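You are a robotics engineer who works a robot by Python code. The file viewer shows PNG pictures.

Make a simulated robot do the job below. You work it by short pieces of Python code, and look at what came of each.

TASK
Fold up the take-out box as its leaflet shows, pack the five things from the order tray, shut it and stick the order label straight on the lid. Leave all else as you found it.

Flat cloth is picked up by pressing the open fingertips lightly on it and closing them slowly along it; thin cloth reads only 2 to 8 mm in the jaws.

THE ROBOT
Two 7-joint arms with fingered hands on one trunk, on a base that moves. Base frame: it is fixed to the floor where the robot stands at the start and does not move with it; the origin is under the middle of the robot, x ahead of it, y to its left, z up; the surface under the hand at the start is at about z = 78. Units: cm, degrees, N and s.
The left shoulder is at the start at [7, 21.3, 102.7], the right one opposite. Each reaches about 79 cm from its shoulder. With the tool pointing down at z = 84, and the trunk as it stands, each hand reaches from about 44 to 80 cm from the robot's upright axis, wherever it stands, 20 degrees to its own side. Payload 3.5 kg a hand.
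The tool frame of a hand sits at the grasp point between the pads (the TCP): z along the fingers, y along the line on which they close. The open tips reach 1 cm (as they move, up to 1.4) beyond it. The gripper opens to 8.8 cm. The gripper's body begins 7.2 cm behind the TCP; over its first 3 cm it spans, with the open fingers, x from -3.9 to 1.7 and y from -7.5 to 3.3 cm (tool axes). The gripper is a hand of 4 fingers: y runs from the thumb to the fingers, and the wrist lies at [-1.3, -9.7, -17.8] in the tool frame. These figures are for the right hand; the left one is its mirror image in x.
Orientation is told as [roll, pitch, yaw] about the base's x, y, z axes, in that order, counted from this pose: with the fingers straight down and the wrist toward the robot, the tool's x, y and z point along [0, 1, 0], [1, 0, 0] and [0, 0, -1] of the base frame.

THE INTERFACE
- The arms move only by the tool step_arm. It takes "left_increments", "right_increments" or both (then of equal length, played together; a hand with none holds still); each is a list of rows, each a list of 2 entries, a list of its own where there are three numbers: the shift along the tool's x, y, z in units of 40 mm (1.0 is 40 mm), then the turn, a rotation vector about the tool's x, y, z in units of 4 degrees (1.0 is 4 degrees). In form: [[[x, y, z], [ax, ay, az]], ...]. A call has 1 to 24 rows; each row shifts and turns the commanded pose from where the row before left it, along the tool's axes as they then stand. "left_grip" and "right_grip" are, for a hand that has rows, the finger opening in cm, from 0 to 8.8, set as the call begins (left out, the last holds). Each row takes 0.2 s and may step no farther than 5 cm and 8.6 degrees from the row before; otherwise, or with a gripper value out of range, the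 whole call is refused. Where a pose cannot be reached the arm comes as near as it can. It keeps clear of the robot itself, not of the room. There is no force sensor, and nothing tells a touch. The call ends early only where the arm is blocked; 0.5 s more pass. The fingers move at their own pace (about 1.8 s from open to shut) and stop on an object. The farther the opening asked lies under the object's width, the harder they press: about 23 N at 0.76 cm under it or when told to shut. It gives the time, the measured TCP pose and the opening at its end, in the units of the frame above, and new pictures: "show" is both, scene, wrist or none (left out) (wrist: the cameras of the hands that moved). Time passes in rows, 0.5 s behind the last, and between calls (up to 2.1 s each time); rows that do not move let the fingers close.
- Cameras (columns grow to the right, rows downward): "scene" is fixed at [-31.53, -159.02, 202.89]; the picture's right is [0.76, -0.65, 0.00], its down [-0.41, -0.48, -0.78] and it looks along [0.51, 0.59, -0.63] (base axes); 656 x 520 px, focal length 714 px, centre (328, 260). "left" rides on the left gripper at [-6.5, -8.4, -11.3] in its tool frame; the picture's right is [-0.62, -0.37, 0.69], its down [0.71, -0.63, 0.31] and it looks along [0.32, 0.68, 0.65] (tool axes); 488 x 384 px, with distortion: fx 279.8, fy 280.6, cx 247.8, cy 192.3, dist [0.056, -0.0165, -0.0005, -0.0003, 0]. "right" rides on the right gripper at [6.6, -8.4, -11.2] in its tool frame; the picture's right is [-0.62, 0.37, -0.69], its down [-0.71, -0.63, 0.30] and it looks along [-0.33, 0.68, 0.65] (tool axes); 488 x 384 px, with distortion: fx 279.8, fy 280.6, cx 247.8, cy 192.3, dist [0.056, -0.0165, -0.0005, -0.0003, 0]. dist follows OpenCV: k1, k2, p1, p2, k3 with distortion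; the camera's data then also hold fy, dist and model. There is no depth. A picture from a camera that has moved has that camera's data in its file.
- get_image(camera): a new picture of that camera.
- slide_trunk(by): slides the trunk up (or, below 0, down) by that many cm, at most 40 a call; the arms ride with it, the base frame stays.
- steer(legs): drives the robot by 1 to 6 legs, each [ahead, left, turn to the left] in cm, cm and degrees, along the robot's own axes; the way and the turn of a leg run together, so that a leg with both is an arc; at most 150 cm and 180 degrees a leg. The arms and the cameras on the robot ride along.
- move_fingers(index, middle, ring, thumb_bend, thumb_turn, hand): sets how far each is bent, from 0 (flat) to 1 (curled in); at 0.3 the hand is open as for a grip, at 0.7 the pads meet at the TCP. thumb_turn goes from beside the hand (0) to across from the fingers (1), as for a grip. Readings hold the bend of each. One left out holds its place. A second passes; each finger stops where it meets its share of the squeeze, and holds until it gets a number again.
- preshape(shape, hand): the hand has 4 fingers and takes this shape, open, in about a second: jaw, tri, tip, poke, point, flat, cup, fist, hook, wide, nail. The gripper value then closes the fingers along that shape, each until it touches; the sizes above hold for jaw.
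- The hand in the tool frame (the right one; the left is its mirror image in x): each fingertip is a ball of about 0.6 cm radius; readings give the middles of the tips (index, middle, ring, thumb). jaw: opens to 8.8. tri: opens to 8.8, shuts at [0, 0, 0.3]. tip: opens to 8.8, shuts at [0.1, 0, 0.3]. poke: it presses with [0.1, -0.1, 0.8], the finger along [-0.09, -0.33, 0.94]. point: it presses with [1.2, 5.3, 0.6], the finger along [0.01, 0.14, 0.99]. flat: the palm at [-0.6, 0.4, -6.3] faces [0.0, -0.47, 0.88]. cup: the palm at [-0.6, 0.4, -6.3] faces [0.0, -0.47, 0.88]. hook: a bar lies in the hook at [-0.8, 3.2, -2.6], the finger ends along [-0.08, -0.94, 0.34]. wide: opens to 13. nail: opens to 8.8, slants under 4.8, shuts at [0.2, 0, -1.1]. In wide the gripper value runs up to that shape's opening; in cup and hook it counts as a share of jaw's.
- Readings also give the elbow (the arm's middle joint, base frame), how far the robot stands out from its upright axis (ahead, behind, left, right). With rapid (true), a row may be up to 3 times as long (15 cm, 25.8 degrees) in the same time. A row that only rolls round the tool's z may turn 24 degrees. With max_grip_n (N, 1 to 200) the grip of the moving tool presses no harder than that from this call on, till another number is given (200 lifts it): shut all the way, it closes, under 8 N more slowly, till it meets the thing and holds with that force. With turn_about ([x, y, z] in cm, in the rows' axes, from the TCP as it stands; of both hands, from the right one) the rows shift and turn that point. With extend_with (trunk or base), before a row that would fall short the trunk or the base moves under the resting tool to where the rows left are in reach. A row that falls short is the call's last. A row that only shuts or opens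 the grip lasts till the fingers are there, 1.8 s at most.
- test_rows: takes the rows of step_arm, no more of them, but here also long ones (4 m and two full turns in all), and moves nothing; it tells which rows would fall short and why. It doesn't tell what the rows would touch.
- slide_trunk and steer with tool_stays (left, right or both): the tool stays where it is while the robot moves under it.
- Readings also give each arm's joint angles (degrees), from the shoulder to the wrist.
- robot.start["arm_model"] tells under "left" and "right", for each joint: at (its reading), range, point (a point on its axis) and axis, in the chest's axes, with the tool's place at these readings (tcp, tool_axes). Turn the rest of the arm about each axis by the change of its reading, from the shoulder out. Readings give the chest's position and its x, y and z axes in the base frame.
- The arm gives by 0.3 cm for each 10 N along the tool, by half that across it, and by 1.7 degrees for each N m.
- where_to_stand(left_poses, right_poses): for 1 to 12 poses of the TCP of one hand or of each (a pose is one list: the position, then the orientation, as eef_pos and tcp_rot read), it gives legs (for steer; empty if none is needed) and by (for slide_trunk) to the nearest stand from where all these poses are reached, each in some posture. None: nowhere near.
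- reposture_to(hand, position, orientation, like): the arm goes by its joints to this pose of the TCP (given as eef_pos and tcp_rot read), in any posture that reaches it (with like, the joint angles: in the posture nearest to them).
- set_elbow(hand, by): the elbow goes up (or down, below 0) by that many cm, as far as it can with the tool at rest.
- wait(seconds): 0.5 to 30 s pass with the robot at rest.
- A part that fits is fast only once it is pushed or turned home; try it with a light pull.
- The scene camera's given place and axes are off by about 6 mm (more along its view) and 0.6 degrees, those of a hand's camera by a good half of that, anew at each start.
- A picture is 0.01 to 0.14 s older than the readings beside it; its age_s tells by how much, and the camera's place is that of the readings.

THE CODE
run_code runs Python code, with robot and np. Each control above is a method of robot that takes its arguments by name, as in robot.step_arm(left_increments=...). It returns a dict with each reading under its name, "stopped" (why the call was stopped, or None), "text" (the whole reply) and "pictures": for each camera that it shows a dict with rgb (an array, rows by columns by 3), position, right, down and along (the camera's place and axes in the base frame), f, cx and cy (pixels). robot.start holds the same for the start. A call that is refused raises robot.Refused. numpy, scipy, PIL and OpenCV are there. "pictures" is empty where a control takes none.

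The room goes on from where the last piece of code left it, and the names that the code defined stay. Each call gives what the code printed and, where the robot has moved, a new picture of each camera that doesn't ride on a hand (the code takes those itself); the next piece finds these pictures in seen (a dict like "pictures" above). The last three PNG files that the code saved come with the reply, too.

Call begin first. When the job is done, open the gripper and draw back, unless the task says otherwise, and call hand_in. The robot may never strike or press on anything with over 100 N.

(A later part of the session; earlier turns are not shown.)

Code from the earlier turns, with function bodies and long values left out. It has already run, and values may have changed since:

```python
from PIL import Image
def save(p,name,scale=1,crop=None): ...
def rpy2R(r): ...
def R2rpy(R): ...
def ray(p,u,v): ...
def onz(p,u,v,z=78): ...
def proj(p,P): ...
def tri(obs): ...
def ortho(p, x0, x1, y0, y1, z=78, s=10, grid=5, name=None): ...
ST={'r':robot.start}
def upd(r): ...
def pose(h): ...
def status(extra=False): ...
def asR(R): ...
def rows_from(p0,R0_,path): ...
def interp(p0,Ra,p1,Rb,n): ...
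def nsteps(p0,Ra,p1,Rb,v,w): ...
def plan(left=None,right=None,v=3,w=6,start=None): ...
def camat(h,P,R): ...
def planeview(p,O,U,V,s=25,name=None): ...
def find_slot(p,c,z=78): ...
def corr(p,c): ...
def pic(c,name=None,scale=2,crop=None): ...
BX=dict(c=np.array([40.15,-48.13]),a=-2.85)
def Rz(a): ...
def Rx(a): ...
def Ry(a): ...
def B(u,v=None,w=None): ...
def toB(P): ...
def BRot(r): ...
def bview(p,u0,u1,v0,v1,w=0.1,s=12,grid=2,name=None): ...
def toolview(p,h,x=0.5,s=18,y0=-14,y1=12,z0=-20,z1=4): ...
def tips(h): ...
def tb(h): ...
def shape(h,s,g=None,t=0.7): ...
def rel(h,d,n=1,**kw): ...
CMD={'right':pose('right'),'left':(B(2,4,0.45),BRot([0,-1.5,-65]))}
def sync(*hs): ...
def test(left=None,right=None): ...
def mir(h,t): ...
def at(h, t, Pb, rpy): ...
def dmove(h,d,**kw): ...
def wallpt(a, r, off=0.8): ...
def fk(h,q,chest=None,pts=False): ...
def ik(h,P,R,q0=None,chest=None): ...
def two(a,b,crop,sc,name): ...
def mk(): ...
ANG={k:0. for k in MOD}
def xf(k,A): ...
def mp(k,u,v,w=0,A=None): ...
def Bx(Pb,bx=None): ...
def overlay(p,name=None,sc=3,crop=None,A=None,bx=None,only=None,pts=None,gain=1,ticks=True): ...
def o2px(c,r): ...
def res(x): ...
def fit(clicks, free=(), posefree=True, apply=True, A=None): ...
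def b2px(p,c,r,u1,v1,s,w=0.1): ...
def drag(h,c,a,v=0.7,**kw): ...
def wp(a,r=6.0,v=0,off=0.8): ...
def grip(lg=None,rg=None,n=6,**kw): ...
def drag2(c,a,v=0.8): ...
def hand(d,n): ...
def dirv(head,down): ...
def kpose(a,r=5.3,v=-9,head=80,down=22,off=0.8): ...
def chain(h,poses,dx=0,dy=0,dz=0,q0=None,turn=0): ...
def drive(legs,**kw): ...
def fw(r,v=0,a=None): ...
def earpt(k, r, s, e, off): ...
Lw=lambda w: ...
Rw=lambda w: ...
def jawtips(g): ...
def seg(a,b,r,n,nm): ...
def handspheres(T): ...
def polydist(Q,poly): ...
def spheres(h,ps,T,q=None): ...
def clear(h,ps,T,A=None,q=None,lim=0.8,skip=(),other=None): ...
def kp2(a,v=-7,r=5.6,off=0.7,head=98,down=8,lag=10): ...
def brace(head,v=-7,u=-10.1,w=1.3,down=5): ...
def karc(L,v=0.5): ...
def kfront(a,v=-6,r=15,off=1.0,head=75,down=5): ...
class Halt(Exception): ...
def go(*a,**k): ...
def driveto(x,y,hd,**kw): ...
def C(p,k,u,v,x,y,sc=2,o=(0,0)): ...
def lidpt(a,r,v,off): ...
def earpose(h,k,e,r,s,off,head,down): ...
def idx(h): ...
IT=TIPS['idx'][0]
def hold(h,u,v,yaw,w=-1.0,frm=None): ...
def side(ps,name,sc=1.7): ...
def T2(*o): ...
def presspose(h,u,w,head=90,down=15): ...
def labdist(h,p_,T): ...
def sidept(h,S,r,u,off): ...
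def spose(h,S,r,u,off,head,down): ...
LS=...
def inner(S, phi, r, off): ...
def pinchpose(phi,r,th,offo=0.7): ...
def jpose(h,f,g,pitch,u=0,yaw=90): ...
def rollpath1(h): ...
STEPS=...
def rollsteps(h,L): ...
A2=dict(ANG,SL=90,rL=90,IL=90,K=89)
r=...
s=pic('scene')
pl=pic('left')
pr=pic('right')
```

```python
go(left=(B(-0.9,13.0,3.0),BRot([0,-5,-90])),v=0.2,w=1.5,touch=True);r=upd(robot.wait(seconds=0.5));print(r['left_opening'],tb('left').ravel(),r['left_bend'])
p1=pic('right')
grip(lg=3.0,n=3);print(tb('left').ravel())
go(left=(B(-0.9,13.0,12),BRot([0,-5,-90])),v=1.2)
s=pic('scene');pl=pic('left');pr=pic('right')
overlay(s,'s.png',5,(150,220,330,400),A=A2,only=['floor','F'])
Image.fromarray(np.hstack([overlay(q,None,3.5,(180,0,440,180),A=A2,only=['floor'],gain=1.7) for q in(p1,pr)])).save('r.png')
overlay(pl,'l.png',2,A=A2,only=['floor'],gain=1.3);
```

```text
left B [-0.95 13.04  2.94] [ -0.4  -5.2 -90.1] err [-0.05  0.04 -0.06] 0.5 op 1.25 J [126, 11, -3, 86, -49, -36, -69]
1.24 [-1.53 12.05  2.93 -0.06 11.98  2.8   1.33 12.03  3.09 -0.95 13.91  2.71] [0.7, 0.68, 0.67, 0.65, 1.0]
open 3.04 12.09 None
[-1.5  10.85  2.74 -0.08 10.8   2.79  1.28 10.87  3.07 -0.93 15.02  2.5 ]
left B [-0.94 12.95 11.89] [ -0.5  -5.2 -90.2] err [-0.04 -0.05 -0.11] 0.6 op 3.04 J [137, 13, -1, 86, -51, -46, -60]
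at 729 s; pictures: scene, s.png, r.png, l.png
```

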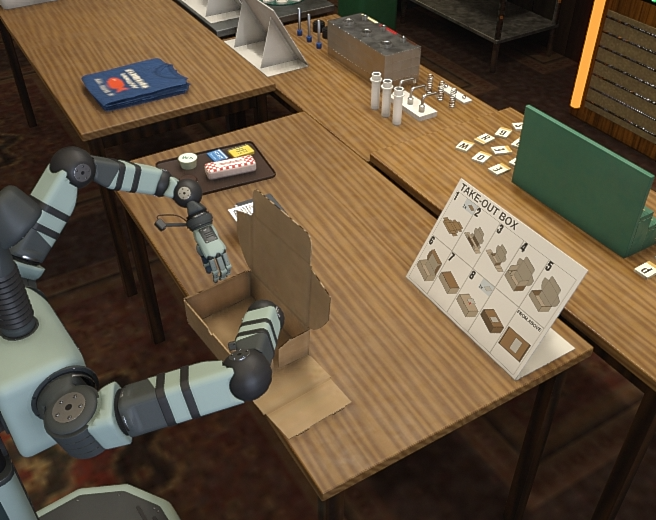

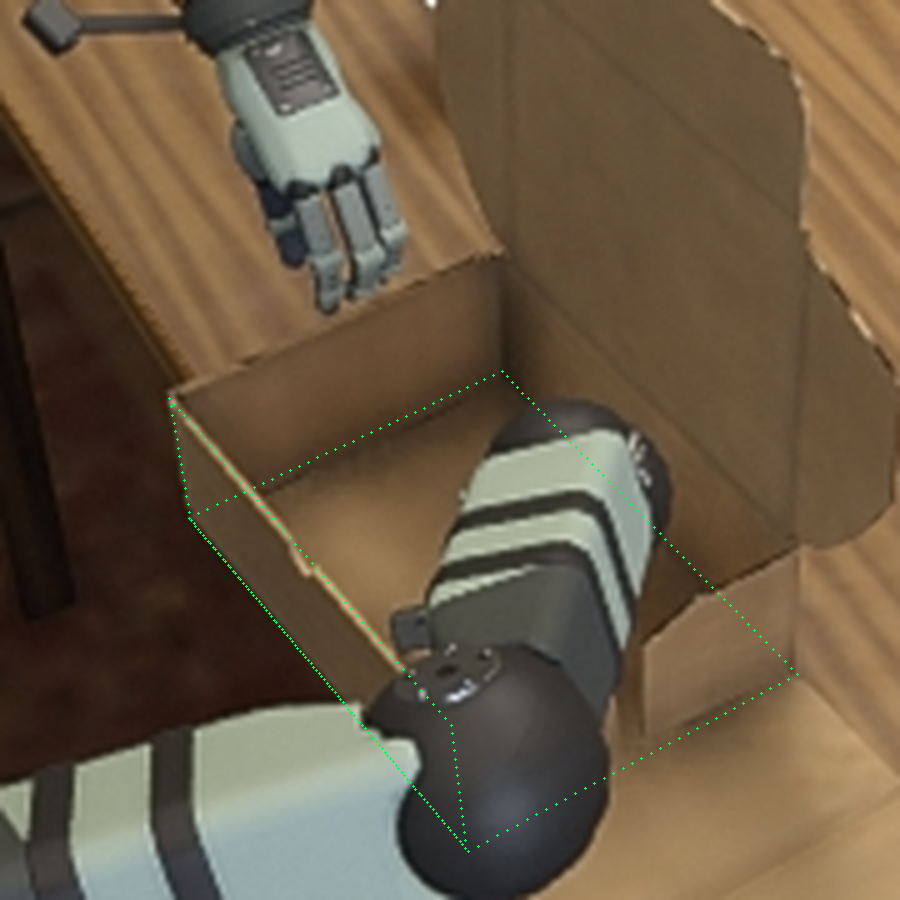

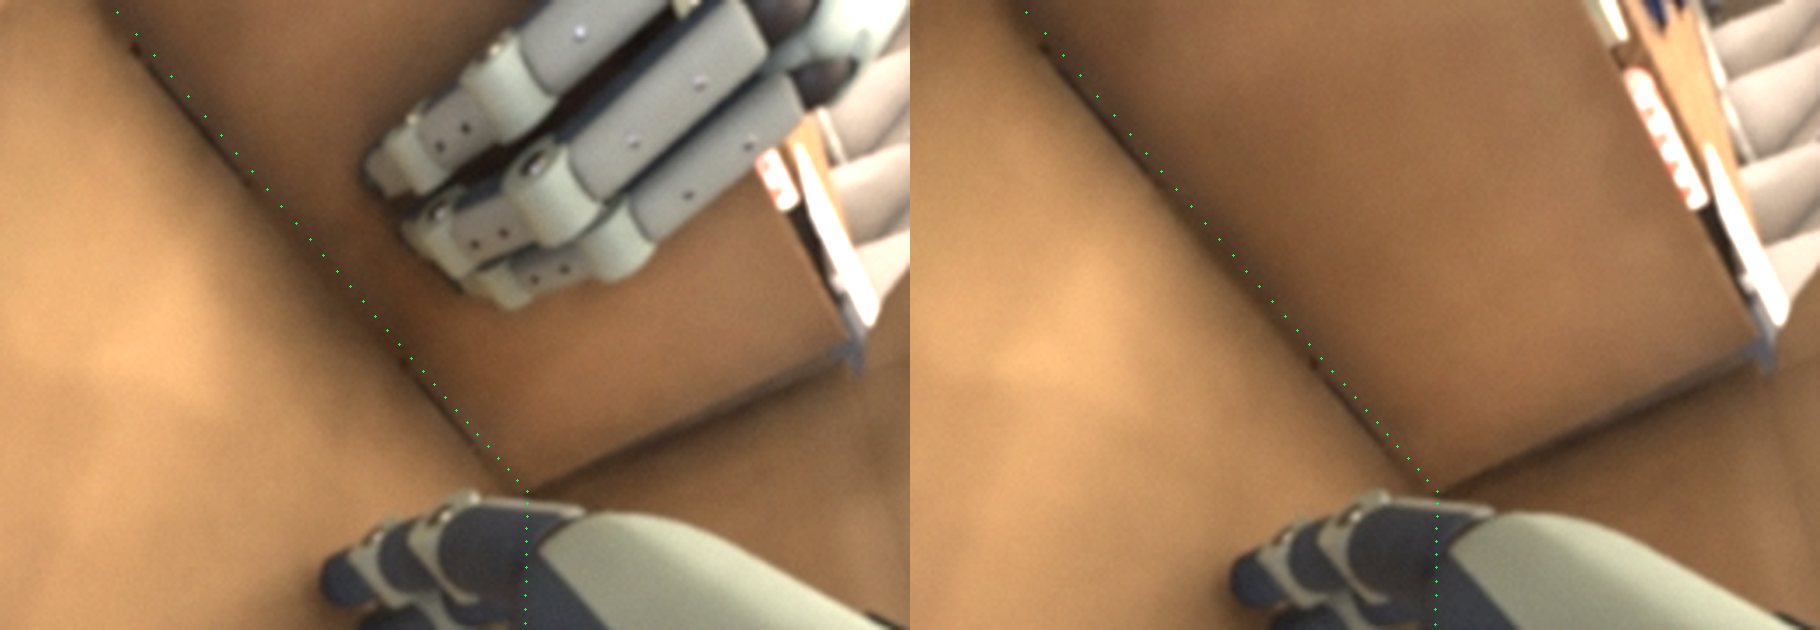

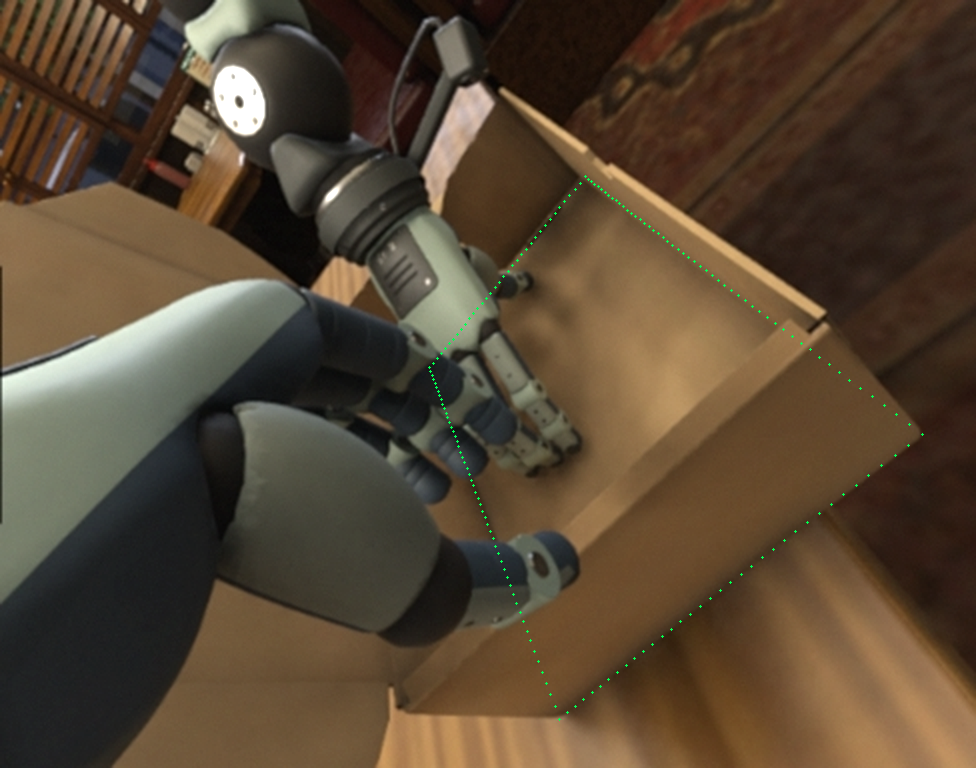

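```python
ANG.update(SL=90,rL=90,IL=90,K=89,F=89,lid=-2)
go(right=[(B(0,-3,6),BRot([0,0,75])),(B(-2,-4,14),BRot([0,0,70])),(B(-9.1,-8,15),BRot([0,0,5]))],v=2)
shape('right','jaw',4.0,0)
go(left=(B(-0.9,13.05,4.5),BRot([0,0,-90])),right=(B(-9.15,-7.5,4.5),BRot([0,0,0])),v=1.5)
grip(0,0,n=7,max_grip_n=10)
drag2((31.3,-53),-11)
grip(3.5,4,n=4,max_grip_n=200)
go(left=(B(-0.9,13.05,14),BRot([0,0,-90])),right=(B(-9.15,-7.5,14),BRot([0,0,0])),v=1.5)
go(right=(B(-9,-24,15),BRot([0,0,35])))
s=pic('scene');pl=pic('left');pr=pic('right')
overlay(s,'s.png',4,(140,180,400,460));Image.fromarray(np.hstack([overlay(q,None,1.7) for q in(pl,pr)])).save('l.png')
```

```text
right B [-9.23 -7.87 14.8 ] [ 0.1 -0.3  4.8] err [-0.13  0.13 -0.2 ] 0.4 op 11.93 J [141, 27, 71, 130, 70, -1, 8]
left B [-1.11 12.94  4.45] [ -0.1  -0.1 -89.9] err [-0.21 -0.11 -0.05] 0.2 op 3.04 J [130, 6, -5, 89, -47, -36, -68]
right B [-9.13 -7.57  4.58] [-0.1  0.2 -0.1] err [ 0.02 -0.07  0.08] 0.2 op 3.99 J [127, 17, 62, 132, 68, 19, 22]
open 0.43 0.0 None
left B [-1.08 13.1   4.54] [ -0.3  -0.2 -89.9] err [-0.11  0.09  0.06] 0.3 op 0.42 J [127, 7, -4, 83, -50, -42, -70]
right B [-9.15 -7.52  4.38] [-0.1  0.1  0.1] err [-0.01 -0.   -0.15] 0.1 op 0.0 J [131, 7, 62, 134, 70, 14, 39]
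open 3.51 4.01 None
left B [-0.92 12.88 14.01] [ -0.3  -0.1 -89.8] err [-0.02 -0.17  0.01] 0.4 op 3.49 J [137, 11, 0, 80, -52, -54, -60]
right B [-9.2  -7.68 13.97] [-0.   0.1  0.1] err [-0.05 -0.18 -0.03] 0.1 op 4.01 J [147, 14, 67, 132, 68, -4, 30]
right B [ -8.91 -23.93  14.97] [-0.1  0.3 35.1] err [ 0.09  0.07 -0.03] 0.3 op 4.01 J [155, 71, 56, 139, 65, -10, -46]
at 750 s; pictures: scene, s.png, l.png
```

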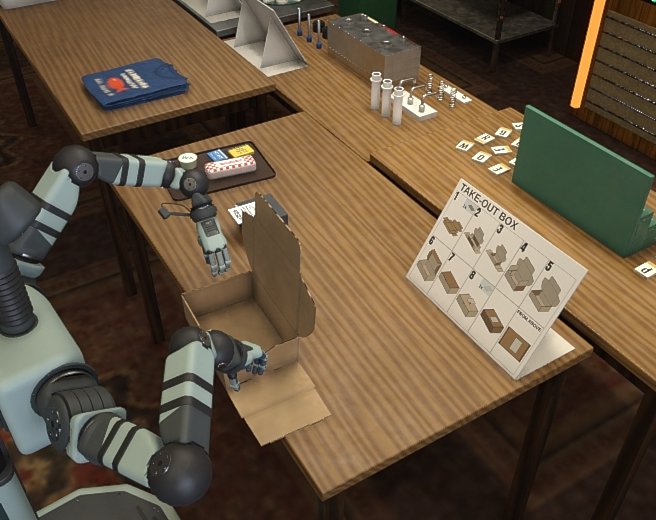

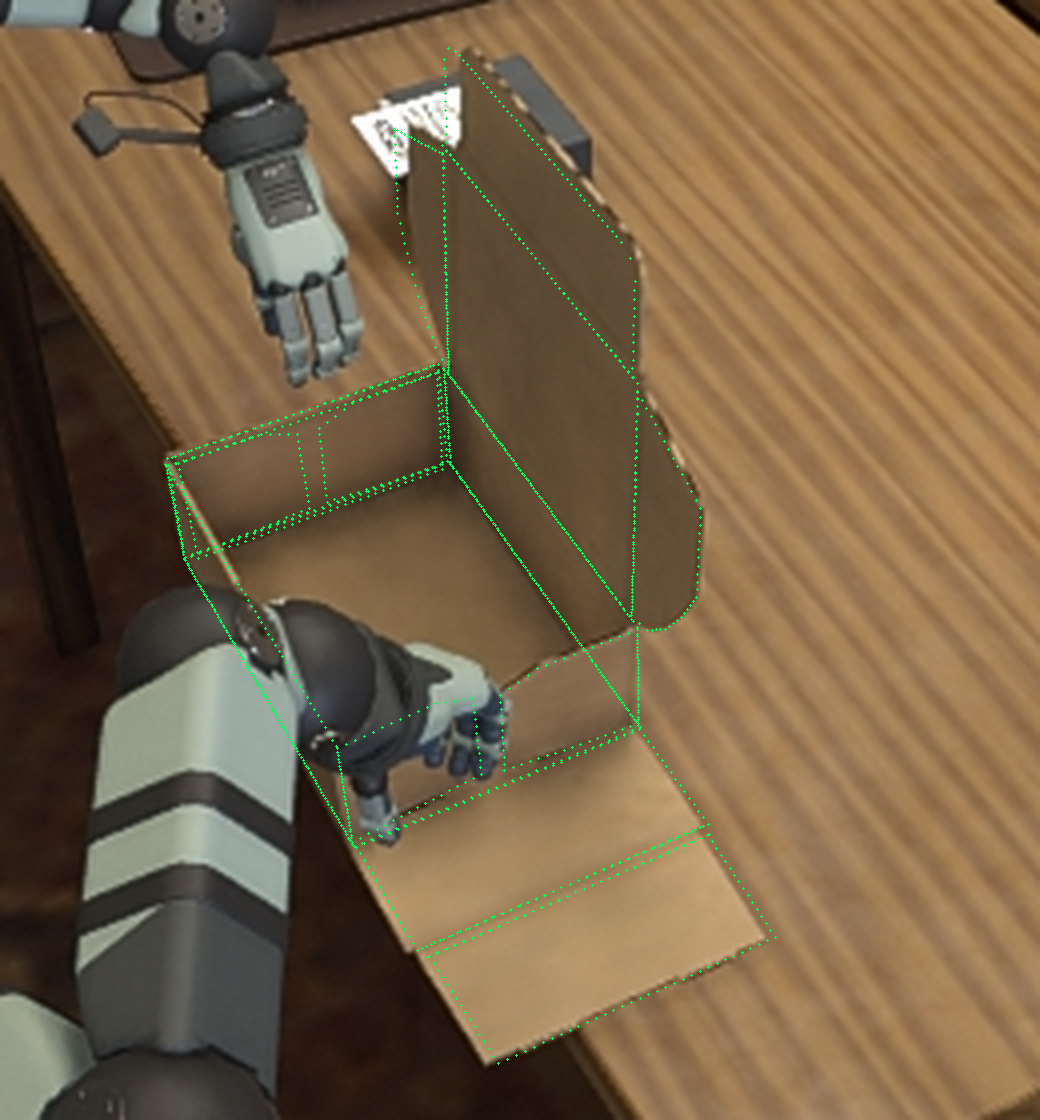

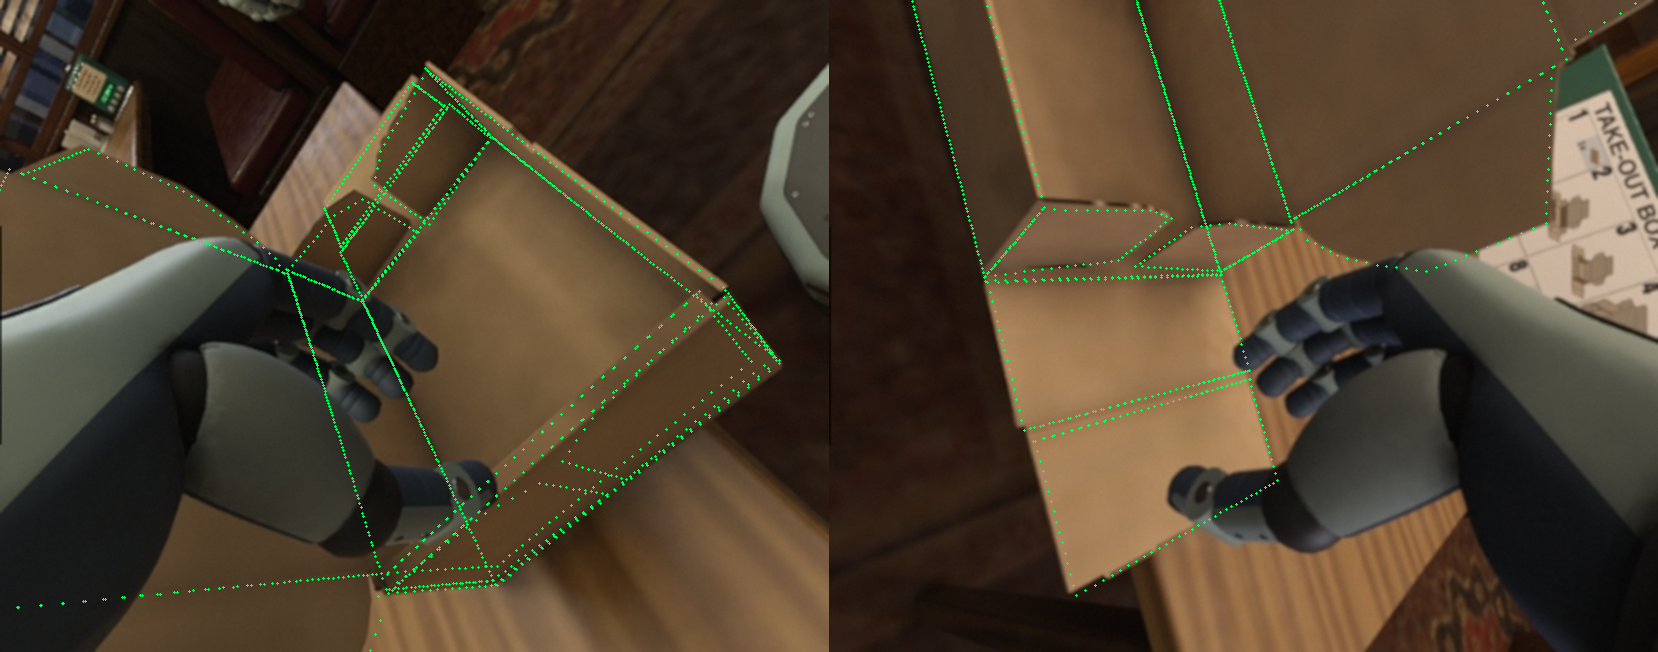

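```python
BX['c']=B(-0.2,0.1,0)[:2];ANG.update(eFR=95,eKR=95,K=88,F=88)
P=B(-52,0,0);driveto(P[0],P[1],BX['a'],tool_stays='both')
shape('left','wide',12.0,0)
go(left=(B(0,4,14),BRot([0,0,-75])));hold('left',0,3,-75,frm=8)
r=idx('right');r=upd(robot.wait(seconds=2));print(r['right_fingertips'])
pre=[at('right',IT,(-11.5,-24,8),hand(dirv(50,15),(0,0,-1))),at('right',IT,(-11.5,-22.5,3),hand(dirv(44,3),(0,0,-1))),at('right',IT,(-11,-22.5,-2.0),hand(dirv(42,0),(0,0,-1))),spose('right',0,6.6,-6.7,1.9,42,0)]
arc=[spose('right',*x) for x in LS]
test(right=pre+arc)
```

```text
[-20.21, -42.9, -11.6] None
left B [ 0.12  4.03 13.94] [ -0.1   0.1 -74.9] err [ 0.12  0.03 -0.06] 0.2 op 11.97 J [143, 0, 5, 90, -39, -32, -44]
left B [ 0.18  2.96 -0.33] [  0.3  -1.  -74.9] err [ 0.18 -0.04  0.67] 1.0 op 12.1 J [125, -4, 3, 90, -36, -15, -54]
[0.0, 1.0, 1.0, 0.99, 0.87] [[0.96, 7.95, -1.95], [-0.84, -0.67, -4.81], [-2.09, -0.74, -5.26], [1.49, 2.51, -2.32]]
[[0.96, 7.95, -1.95], [-0.84, -0.67, -4.81], [-2.09, -0.74, -5.26], [1.49, 2.51, -2.32]]
every row is in reach
at 768 s; pictures: scene
```

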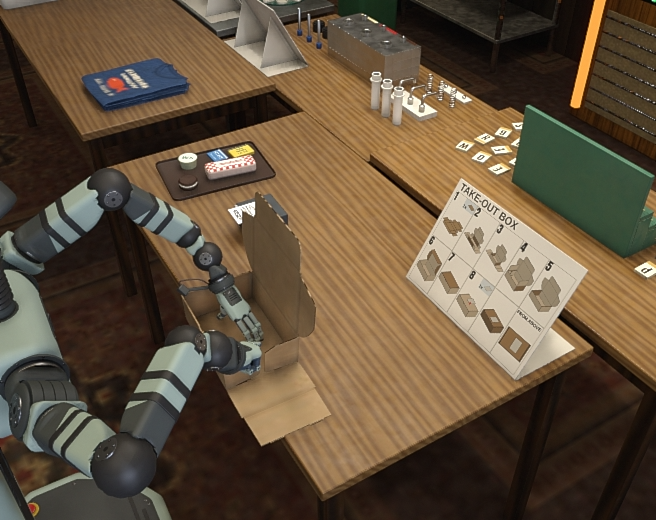

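```python
import inspect
status()
print(BX,ANG)
print(STEPS)
for p in pre+arc: print(np.round(toB(p[0]),1))
p=pic('right','r.png',2)
```

```text
l [31.84, -50.07, 78.07] [0.5, -1.1, -86.1] op 12.03 J [124.8, -3.6, 2.7, 90.5, -36.7, -15.3, -54.3] el [15.64, -30.57, 117.26]
r [17.75, -74.82, 93.41] [-0.3, 0.0, 23.9] op 3.9 J [149.2, 66.7, 52.5, 125.0, 57.3, -13.0, -62.3] el [-14.04, -92.43, 113.57]
t 768.4 base [-20.21, -42.9, -11.6] chest [-20.05, -43.13, 102.74] stopped None
{'c': array([ 31.12, -52.86]), 'a': -11} {'floor': 0.0, 'F': 88, 'K': 88, 'lid': -2, 'T': 0.0, 'eFL': 88, 'eKL': 88, 'SL': 90, 'rL': 90, 'IL': 90, 'DL': 0.0, 'eFR': 95, 'eKR': 95, 'SR': 0.0, 'rR': 0.0, 'IR': 0.0, 'DR': 0}
[(105, 5, (0.75, 4.7)), (120, 5, (0.75, 4.5)), (135, 5, (0.75, 4.3)), (150, 4.8, (0.75, 4.1)), (165, 4.7, (0.75, 3.9)), (178, 4.6, (0.75, 3.7))]
[-15.3 -30.    3.6]
[-15.2 -27.4  -2.8]
[-14.6 -27.   -8.1]
[-10.3 -24.5  -8. ]
[-10.6 -24.4  -6.1]
[-10.3 -24.3  -4.2]
[ -9.7 -24.1  -2.3]
[ -8.7 -23.6  -0.6]
[ -7.8 -22.8   0.8]
[ -7.1 -21.8   1.9]
[ -6.9 -21.3   2.2]
at 768 s; pictures: r.png
```

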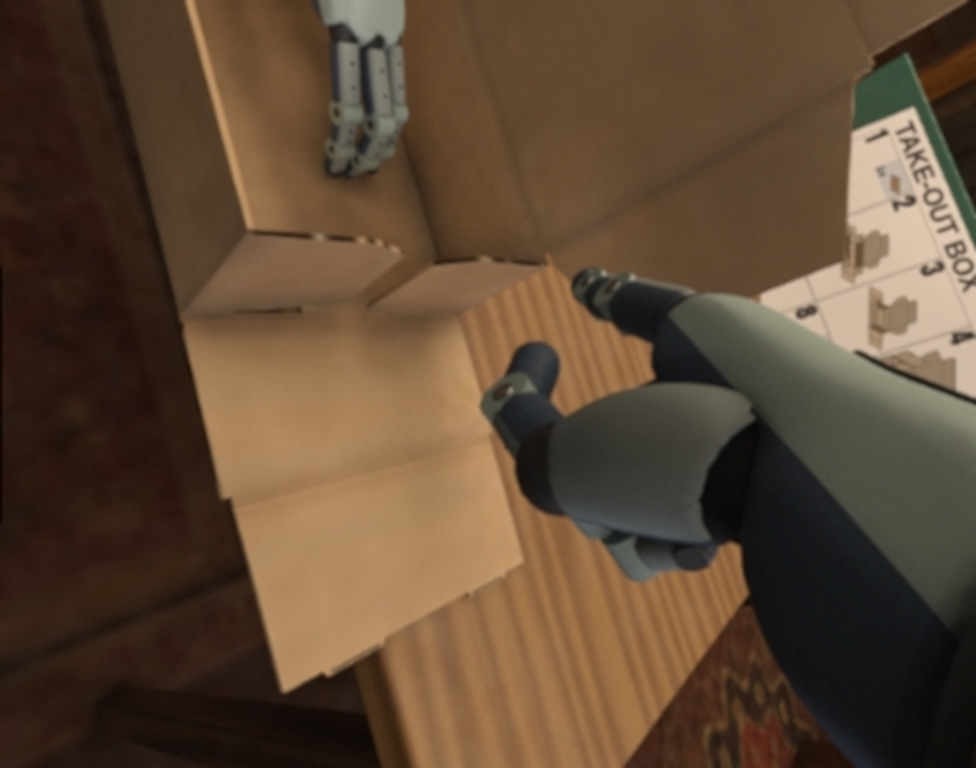

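```python
go(right=pre,v=1.5)
p0=pic('right')
go(right=arc,v=0.5,w=3,touch=True)
p1=pic('right')
side([p0,p1],'r.png')
```

```text
right B [-10.41 -24.56  -7.98] [ -0.2 -33.1  42. ] err [-0.11 -0.04 -0.02] 0.2 op 3.9 J [156, 130, 10, 116, 34, -6, -137]
STOPPED None ['right hand out of reach, approached as far as the arm can: row 16 (row 16: joint 1 at its end (1 is at the shoulder); short by 0.6 cm and 2.0 degrees)']
right B [ -9.28 -24.01  -0.95] [  0.2 -27.7  51.9] err [-2.4  -2.66 -3.12] 17.8 op 3.31 J [169, 106, -1, 119, 30, -12, -119]
Traceback (most recent call last):
  File "code106", line 3, in <module>
    go(right=arc,v=0.5,w=3,touch=True)
    ~~^^^^^^^^^^^^^^^^^^^^^^^^^^^^^^^^
  File "code64", line 6, in go
    if not ST['ok']: raise Halt('move stopped')
                     ^^^^^^^^^^^^^^^^^^^^^^^^^^
Halt: move stopped
at 777 s; pictures: scene
```

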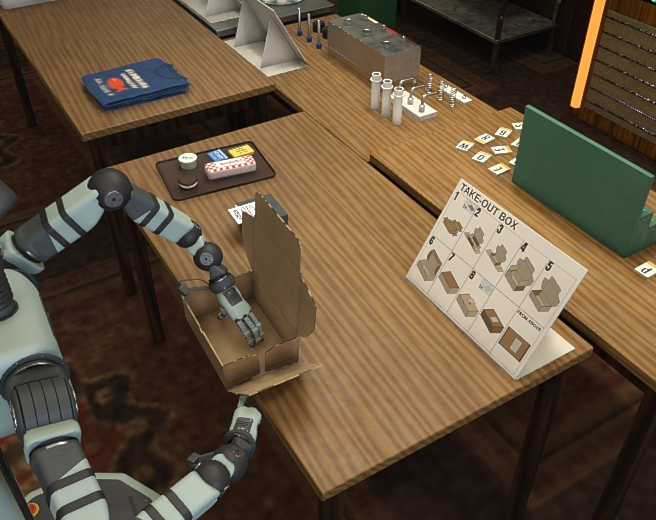

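```python
status(); sync()
print(robot.start['arm_model']['right']['joints'] if 'joints' in robot.start['arm_model']['right'] else robot.start['arm_model']['right'])
print(test(right=arc[3:]))
p1=pic('right','r.png',2)
```

```text
l [31.8, -49.95, 78.07] [0.3, -0.6, -85.9] op 11.91 J [124.6, -3.9, 2.7, 90.3, -36.4, -15.4, -54.0] el [15.73, -30.87, 117.19]
r [17.43, -74.66, 77.35] [0.2, -27.7, 40.9] op 3.31 J [169.3, 105.8, -1.4, 119.4, 29.9, -12.5, -118.8] el [-21.67, -93.7, 94.49]
t 777.2 base [-20.21, -42.9, -11.6] chest [-20.11, -43.21, 102.87] stopped None
{'at': [168.09, 3.29, -69.09, 123.68, -48.24, -22.08, -37.59], 'range': [[-66.0, 170.0], [-23.0, 147.0], [-147.0, 147.0], [2.0, 144.0], [-84.0, 84.0], [-115.0, 115.0], [-172.0, 172.0]], 'point': [[6.75, -14.37, 0.06], [6.75, -21.12, 0.07], [8.55, -21.61, 8.72], [13.73, -25.46, 28.55], [18.51, -43.61, 16.42], [24.28, -45.28, 12.39], [27.6, -45.29, 8.01]], 'axis': [[0.0, -1.0, 0.0017], [0.979, -0.0003, -0.2039], [0.2036, -0.0557, 0.9775], [0.9187, 0.3561, -0.1711], [-0.3571, 0.5636, -0.7448], [-0.4859, -0.7932, -0.3672], [0.605, -0.002, -0.7962]], 'slides': [False, False, False, False, False, False, False], 'tcp': [34.03, -44.06, -5.36], 'tool_axes': [[0.0002, 1.0, -0.0024], [1.0, -0.0002, 0.004], [0.004, -0.0024, -1.0]]}
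right hand would fall short: row 1 (row 1: joint 1 at its end (1 is at the shoulder); short by 0.8 cm and 2.0 degrees; another posture of the arm reaches the last pose; with extend_with the robot looks for a place from which the rows are in reach)
False
at 777 s; pictures: scene, r.png
```

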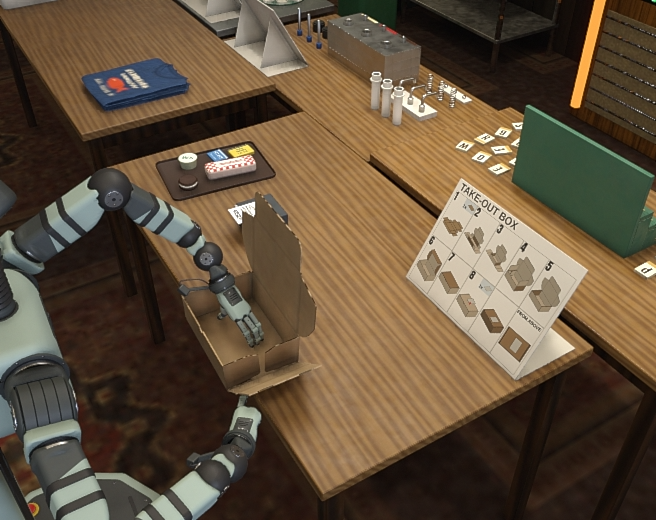

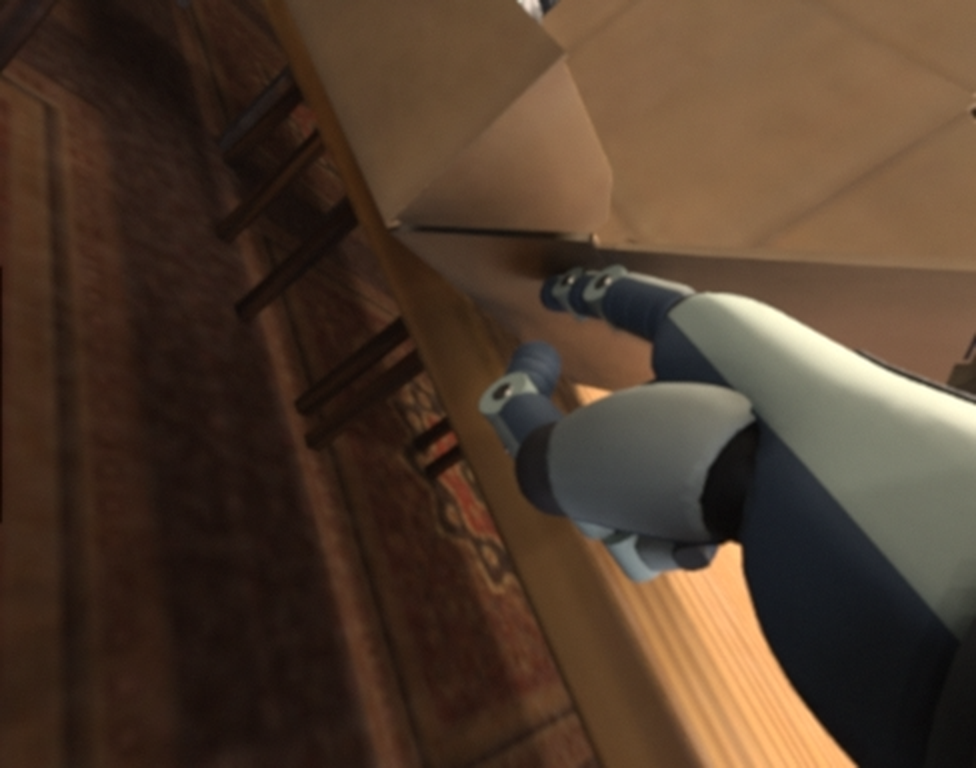

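```python
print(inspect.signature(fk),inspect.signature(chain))
r=ST['r']; print([k for k in r.keys()])
q=np.array([169.3, 105.8, -1.4, 119.4, 29.9, -12.5, -118.8])
o=fk('right',q); print(o)
print(chain('right',q))
```

```text
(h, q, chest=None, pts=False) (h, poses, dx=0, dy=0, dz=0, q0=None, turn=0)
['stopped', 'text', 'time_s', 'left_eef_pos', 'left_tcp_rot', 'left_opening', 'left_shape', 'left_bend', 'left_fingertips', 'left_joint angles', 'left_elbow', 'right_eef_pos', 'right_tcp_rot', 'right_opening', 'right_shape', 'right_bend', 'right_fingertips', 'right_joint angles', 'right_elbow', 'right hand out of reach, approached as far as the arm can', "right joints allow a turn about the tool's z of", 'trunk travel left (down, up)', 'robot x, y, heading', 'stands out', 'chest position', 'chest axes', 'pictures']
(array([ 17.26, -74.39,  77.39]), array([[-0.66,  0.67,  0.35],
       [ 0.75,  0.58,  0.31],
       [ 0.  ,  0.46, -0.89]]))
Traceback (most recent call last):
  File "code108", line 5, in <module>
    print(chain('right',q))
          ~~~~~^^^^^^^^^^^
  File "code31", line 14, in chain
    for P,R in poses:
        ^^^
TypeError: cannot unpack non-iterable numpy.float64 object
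at 777 s; pictures: none, as the robot has not moved
```

```python
from scipy.spatial.transform import Rotation as Rot
def jac(h,q):
    P,R=fk(h,q); J=[]
    for i in range(7):
        d=np.zeros(7); d[i]=0.1
        P2,R2=fk(h,q+d); J.append(np.r_[(P2-P),np.degrees(Rot.from_matrix(R2@R.T).as_rotvec())]/0.1)
    return np.array(J).T
def swivel(h,q,n=12,st=5):
    for s in (1,-1):
        qq=np.array(q,float); prev=None
        for k in range(n):
            N=np.linalg.svd(jac(h,qq))[2][-1]
            if prev is None: N=N*s*np.sign(N[1])
            elif N@prev<0: N=-N
            prev=N; qq=qq+N*st
            if k%2: 
                o=fk(h,qq,pts=True); print(s,np.round(qq),np.round(o[2][3],1) if len(o)>2 else '')
swivel('right',q)
```

```text
1 [ 170.  111.    3.  119.   37.  -12. -121.] [-22.2 -92.5  92.2]
1 [ 171.  116.    7.  119.   44.  -10. -123.] [-22.1 -91.5  89.9]
1 [ 173.  121.   10.  118.   51.   -9. -125.] [-21.8 -90.4  87.7]
1 [ 175.  127.   13.  117.   58.   -7. -127.] [-21.2 -89.1  85.6]
1 [ 177.  132.   16.  117.   66.   -5. -128.] [-20.4 -87.7  83.7]
1 [ 179.  137.   20.  116.   73.   -3. -130.] [-19.3 -86.2  81.9]
-1 [ 170.  101.   -6.  120.   23.  -13. -117.] [-21.6 -93.9  96.6]
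-1 [ 173.   97.  -13.  120.   18.  -14. -115.] [-21.2 -94.3  98.4]
-1 [ 178.   95.  -20.  120.   14.  -14. -114.] [-20.9 -94.5  99.4]
-1 [ 184.   93.  -28.  120.   13.  -14. -114.] [-20.7 -94.6 100. ]
-1 [ 191.   93.  -35.  120.   11.  -14. -113.] [-20.6 -94.6 100.3]
-1 [ 198.   92.  -42.  120.   11.  -14. -113.] [-20.5 -94.7 100.6]
at 777 s; pictures: none, as the robot has not moved
```

```python
for dx,dy,dz,tn in [(0,0,0,0),(-4,0,0,0),(-8,0,0,0),(0,0,-6,0),(0,0,6,0),(0,-5,0,0),(0,5,0,0),(0,0,0,-8)]:
    try:
        o=chain('right',arc[3:],dx=dx,dy=dy,dz=dz,turn=tn); print(dx,dy,dz,tn,o)
    except Exception as e: print(e)
```

```text
0 0 0 0 [([170, 106, -1, 119, 31, -14, -119], np.float64(1.0), 0), ([170, 98, -1, 121, 29, -18, -117], np.float64(3.5), 0), ([131, 66, 23, 113, 4, -24, -102], np.float64(0.0), 31), ([130, 64, 25, 112, 5, -26, -102], np.float64(0.0), 32)]
-4 0 0 0 [([170, 107, -1, 118, 29, -13, -120], np.float64(4.4), 0), ([170, 99, -1, 120, 27, -17, -117], np.float64(6.9), 0), ([123, 59, 29, 104, -1, -27, -98], np.float64(0.0), 40), ([123, 57, 29, 103, 0, -28, -98], np.float64(0.0), 41)]
-8 0 0 0 [([170, 109, -1, 118, 28, -12, -122], np.float64(7.9), 0), ([170, 100, -1, 119, 26, -16, -118], np.float64(10.3), 0), ([117, 53, 34, 95, -3, -29, -94], np.float64(0.0), 49), ([117, 51, 34, 94, -3, -31, -94], np.float64(0.0), 50)]
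0 0 -6 0 [([149, 88, 19, 122, 18, -17, -105], np.float64(0.0), 21), ([140, 79, 29, 118, 18, -23, -101], np.float64(0.0), 26), ([136, 72, 35, 115, 20, -27, -100], np.float64(0.0), 29), ([134, 70, 39, 114, 22, -29, -100], np.float64(0.0), 30)]
0 0 6 0 [([170, 119, -1, 112, 39, -12, -133], np.float64(1.4), 0), ([170, 113, -1, 116, 39, -13, -131], np.float64(4.1), 0), ([170, 108, -1, 119, 39, -14, -129], np.float64(6.4), 0), ([170, 107, -1, 120, 39, -15, -129], np.float64(7.2), 0)]
0 -5 0 0 [([170, 113, 0, 127, 34, -4, -120], np.float64(2.1), 0), ([170, 104, -1, 128, 32, -9, -116], np.float64(4.7), 0), ([170, 95, -1, 130, 29, -13, -113], np.float64(7.1), 0), ([170, 93, -1, 130, 28, -14, -113], np.float64(7.9), 0)]
0 5 0 0 [([170, 101, -2, 110, 29, -24, -121], np.float64(0.5), 0), ([170, 94, -2, 113, 28, -26, -118], np.float64(2.9), 0), ([134, 69, 20, 105, 6, -34, -106], np.float64(0.0), 36), ([132, 67, 22, 104, 7, -35, -106], np.float64(0.0), 38)]
0 0 0 -8 [([170, 112, -1, 124, 34, -11, -125], np.float64(6.8), 0), ([170, 103, -1, 126, 31, -15, -121], np.float64(9.4), 0), ([170, 93, -1, 128, 27, -19, -117], np.float64(11.6), 0), ([120, 50, 33, 105, -2, -27, -97], np.float64(0.0), 39)]
at 777 s; pictures: none, as the robot has not moved
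```

```python
print(ST['r']['trunk travel left (down, up)'])
r=robot.slide_trunk(by=-6,tool_stays='both'); upd(r); print(r['stopped']); status()
CMD['right']=pose('right')
print(test(right=arc[3:]))
```

```text
[-59.0, 25.0]
None
l [31.75, -49.94, 78.07] [0.3, -0.6, -85.9] op 11.97 J [133.4, -2.7, 3.9, 92.1, -37.0, -21.4, -50.1] el [13.62, -29.7, 114.95]
r [17.47, -74.65, 77.39] [0.3, -27.6, 41.1] op 3.37 J [164.1, 100.4, 13.5, 124.3, 32.9, -14.0, -108.0] el [-21.78, -94.02, 91.77]
t 778.9 base [-20.21, -42.9, -11.6] chest [-20.02, -43.12, 96.65] stopped None
every row is in reach
True
at 779 s; pictures: scene
```

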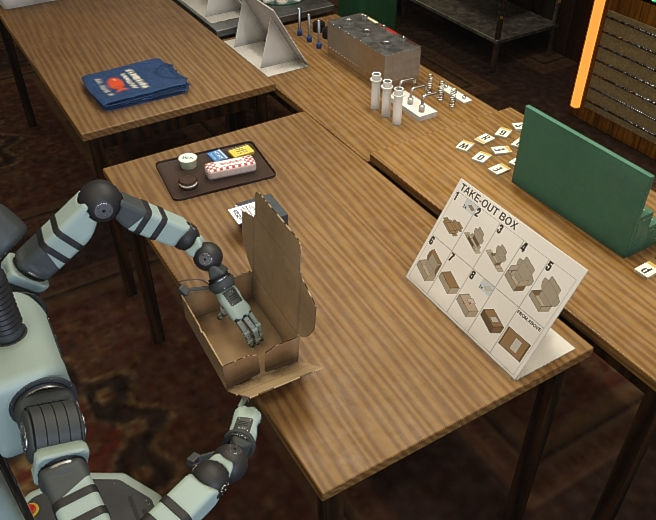

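```python
go(right=arc[3:],v=0.5,w=3,touch=True)
p1=pic('right'); p2=pic('left')
side([p1,p2],'r.png')
```

```text
right B [ -6.96 -21.09   2.27] [ -0.2 -18.4  66.8] err [-0.08  0.25  0.1 ] 0.5 op 3.75 J [147, 63, 18, 116, 8, -29, -95]
at 784 s; pictures: scene, r.png
```

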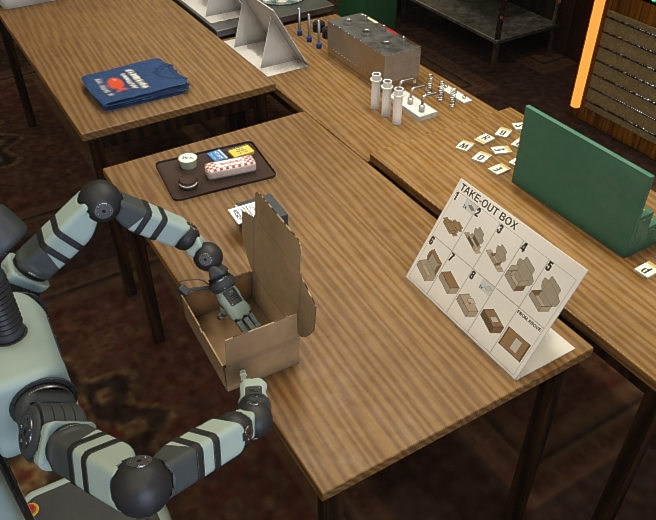

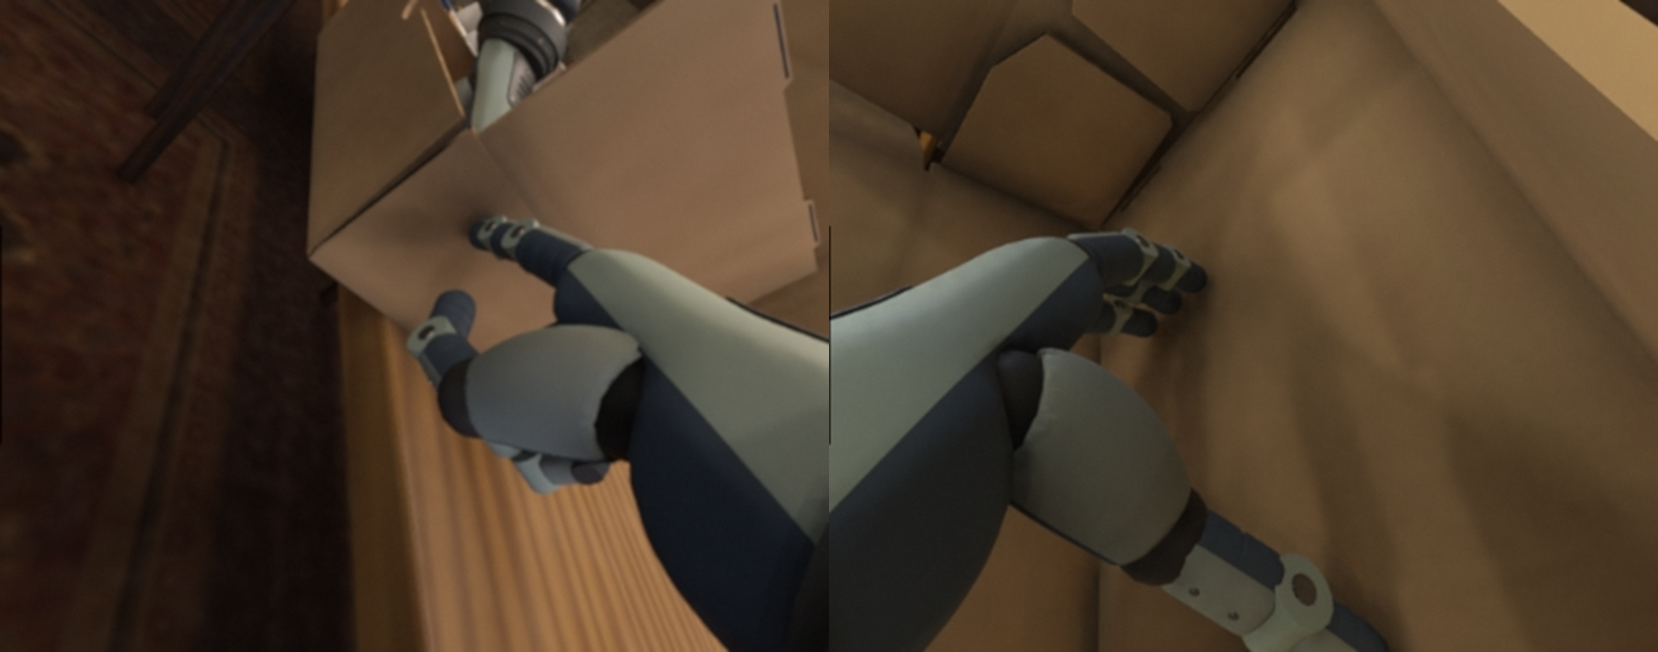

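```python
a=spose('right',65,6.6,-6,0.8,62,10); b=spose('right',45,7,-7,1.2,55,8)
back=[a,b,(B(-13,-26,3),b[1]),(B(-13,-29,12),b[1])]
for p in back: print(np.round(toB(p[0]),1))
print(test(right=back))
print(chain('right',back))
```

```text
[ -8.3 -23.2   0.7]
[ -9.9 -25.1  -1.1]
[-13. -26.   3.]
[-13. -29.  12.]
every row is in reach
True
[([145, 79, 25, 118, 18, -26, -103], np.float64(0.0), 25), ([138, 94, 36, 122, 28, -20, -108], np.float64(0.0), 22), ([135, 102, 54, 128, 43, -23, -105], np.float64(0.0), 16), ([136, 99, 73, 122, 56, -34, -98], np.float64(0.0), 22)]
at 784 s; pictures: scene
```

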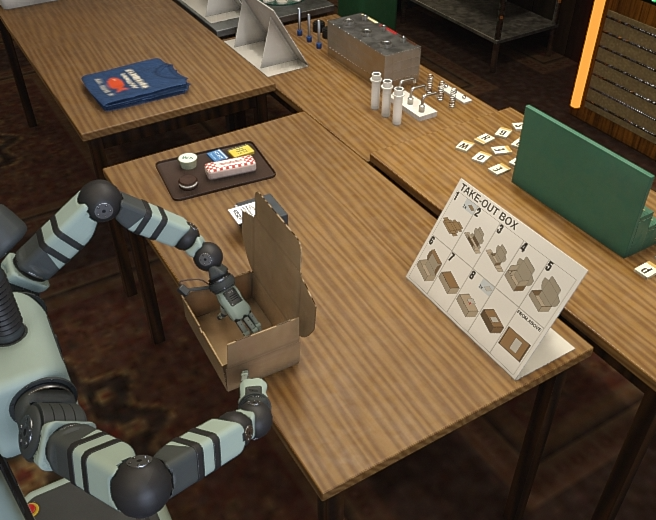

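```python
back=[a,b,(B(-13.5,-28,2),b[1]),(B(-14,-33,12),b[1])]
print(test(right=back))
go(right=back,v=1.0,w=4)
p1=pic('right')
ANG['SR']=51
overlay(p1,'r.png',sc=2)
```

```text
every row is in reach
True
right B [-14.04 -32.94  11.99] [ -0.1 -25.2  55. ] err [-0.04  0.06 -0.01] 0.2 op 3.87 J [150, 102, 66, 116, 68, -38, -106]
at 790 s; pictures: scene, r.png
```

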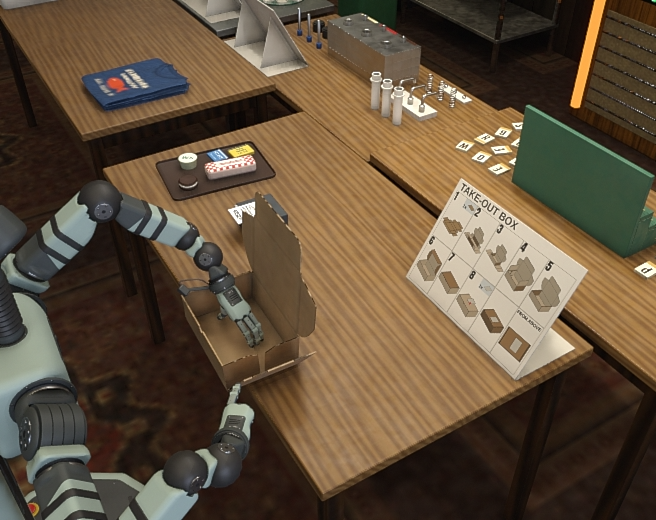

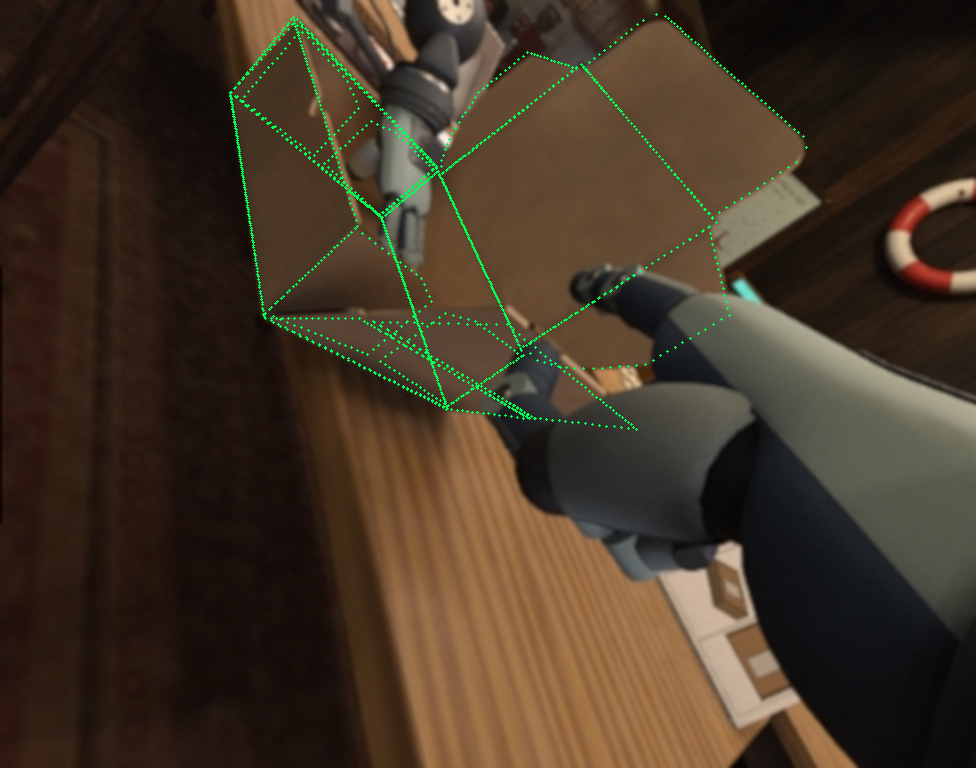

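```python
ANG['SR']=55
print(rg if 'rg' in globals() else None)
RP=rollpath1('right')
ap=[(B(-13,-33,13),BRot([0,-15,45])),jpose('right',(17,9),6.7,-28,-4,68),RP[0]]
for p in ap+RP: print(np.round(toB(p[0]),1), np.round(R2rpy(p[1]) if np.ndim(p[1])==2 else p[1],0))
print(test(right=ap+RP[1:]))
for c in chain('right',ap+RP[1:]): print(c)
print(jawtips(6.7))
```

```text
None
[-13. -33.  13.] [  0. -15.  34.]
[ -6.2 -33.5   7.6] [ -0. -28.  57.]
[ -2.  -29.6   5.9] [  0. -30.  61.]
[ -2.  -29.6   5.9] [  0. -30.  61.]
[ -1.8 -25.9   7.9] [ -0. -32.  64.]
[ -1.5 -22.7  10.3] [  0. -35.  69.]
[ -1.2 -19.2  11.5] [ -0. -38.  74.]
[ -1.  -15.   11.8] [  0. -40.  77.]
[ -0.9 -13.7  11.2] [ -0. -40.  79.]
[ -0.9 -12.5  10.3] [ -0. -40.  79.]
[ -0.9 -11.7   9.1] [ -0. -40.  79.]
[ -0.9 -11.4   8.1] [  0. -39.  79.]
[ -0.9 -11.3   7.4] [  0. -36.  79.]
every row is in reach
True
([139, 94, 79, 118, 72, -29, -94], np.float64(0.0), 12)
([120, 82, 67, 91, 45, -55, -121], np.float64(0.0), 39)
([109, 72, 69, 85, 32, -57, -116], np.float64(0.0), 52)
([108, 70, 72, 88, 28, -56, -111], np.float64(0.0), 56)
([107, 66, 75, 87, 25, -59, -107], np.float64(0.0), 56)
([104, 62, 78, 86, 20, -61, -104], np.float64(0.0), 54)
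([100, 57, 81, 86, 16, -59, -101], np.float64(0.0), 56)
([100, 55, 80, 85, 15, -60, -101], np.float64(0.0), 55)
([99, 54, 80, 86, 13, -58, -101], np.float64(0.0), 57)
([97, 53, 79, 87, 12, -57, -101], np.float64(0.0), 57)
([98, 53, 77, 87, 11, -56, -102], np.float64(0.0), 57)
([100, 52, 75, 87, 13, -55, -103], np.float64(0.0), 57)
[[0.47, 3.95, np.float64(0.42429173340331644)], [-0.9, 3.95, np.float64(0.47429173340331643)], [-2.27, 3.95, np.float64(0.22429173340331643)], [0, -3.95, np.float64(0.37429173340331645)]]
at 790 s; pictures: scene
```

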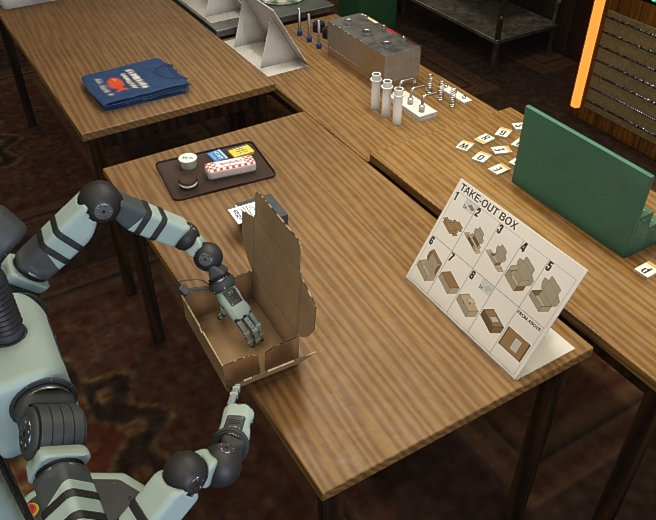

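```python
shape('right','jaw',7.5)
go(right=ap,v=1.2,w=4,rg=6.7)
p0=pic('right')
go(right=RP[1:],v=0.5,w=3,touch=True)
p1=pic('right'); p2=pic('left')
side([p0,p1],'r.png'); save(p2,'l.png',2)
```

```text
right B [ -1.98 -29.43   5.82] [ -0.  -29.7  71.9] err [ 0.    0.18 -0.12] 0.3 op 6.85 J [120, 72, 53, 88, 21, -57, -110]
right B [ -0.98 -11.15   7.64] [  0.1 -36.   89.8] err [-0.08  0.2   0.27] 0.2 op 6.86 J [105, 52, 67, 89, 5, -54, -98]
at 809 s; pictures: scene, r.png, l.png
```

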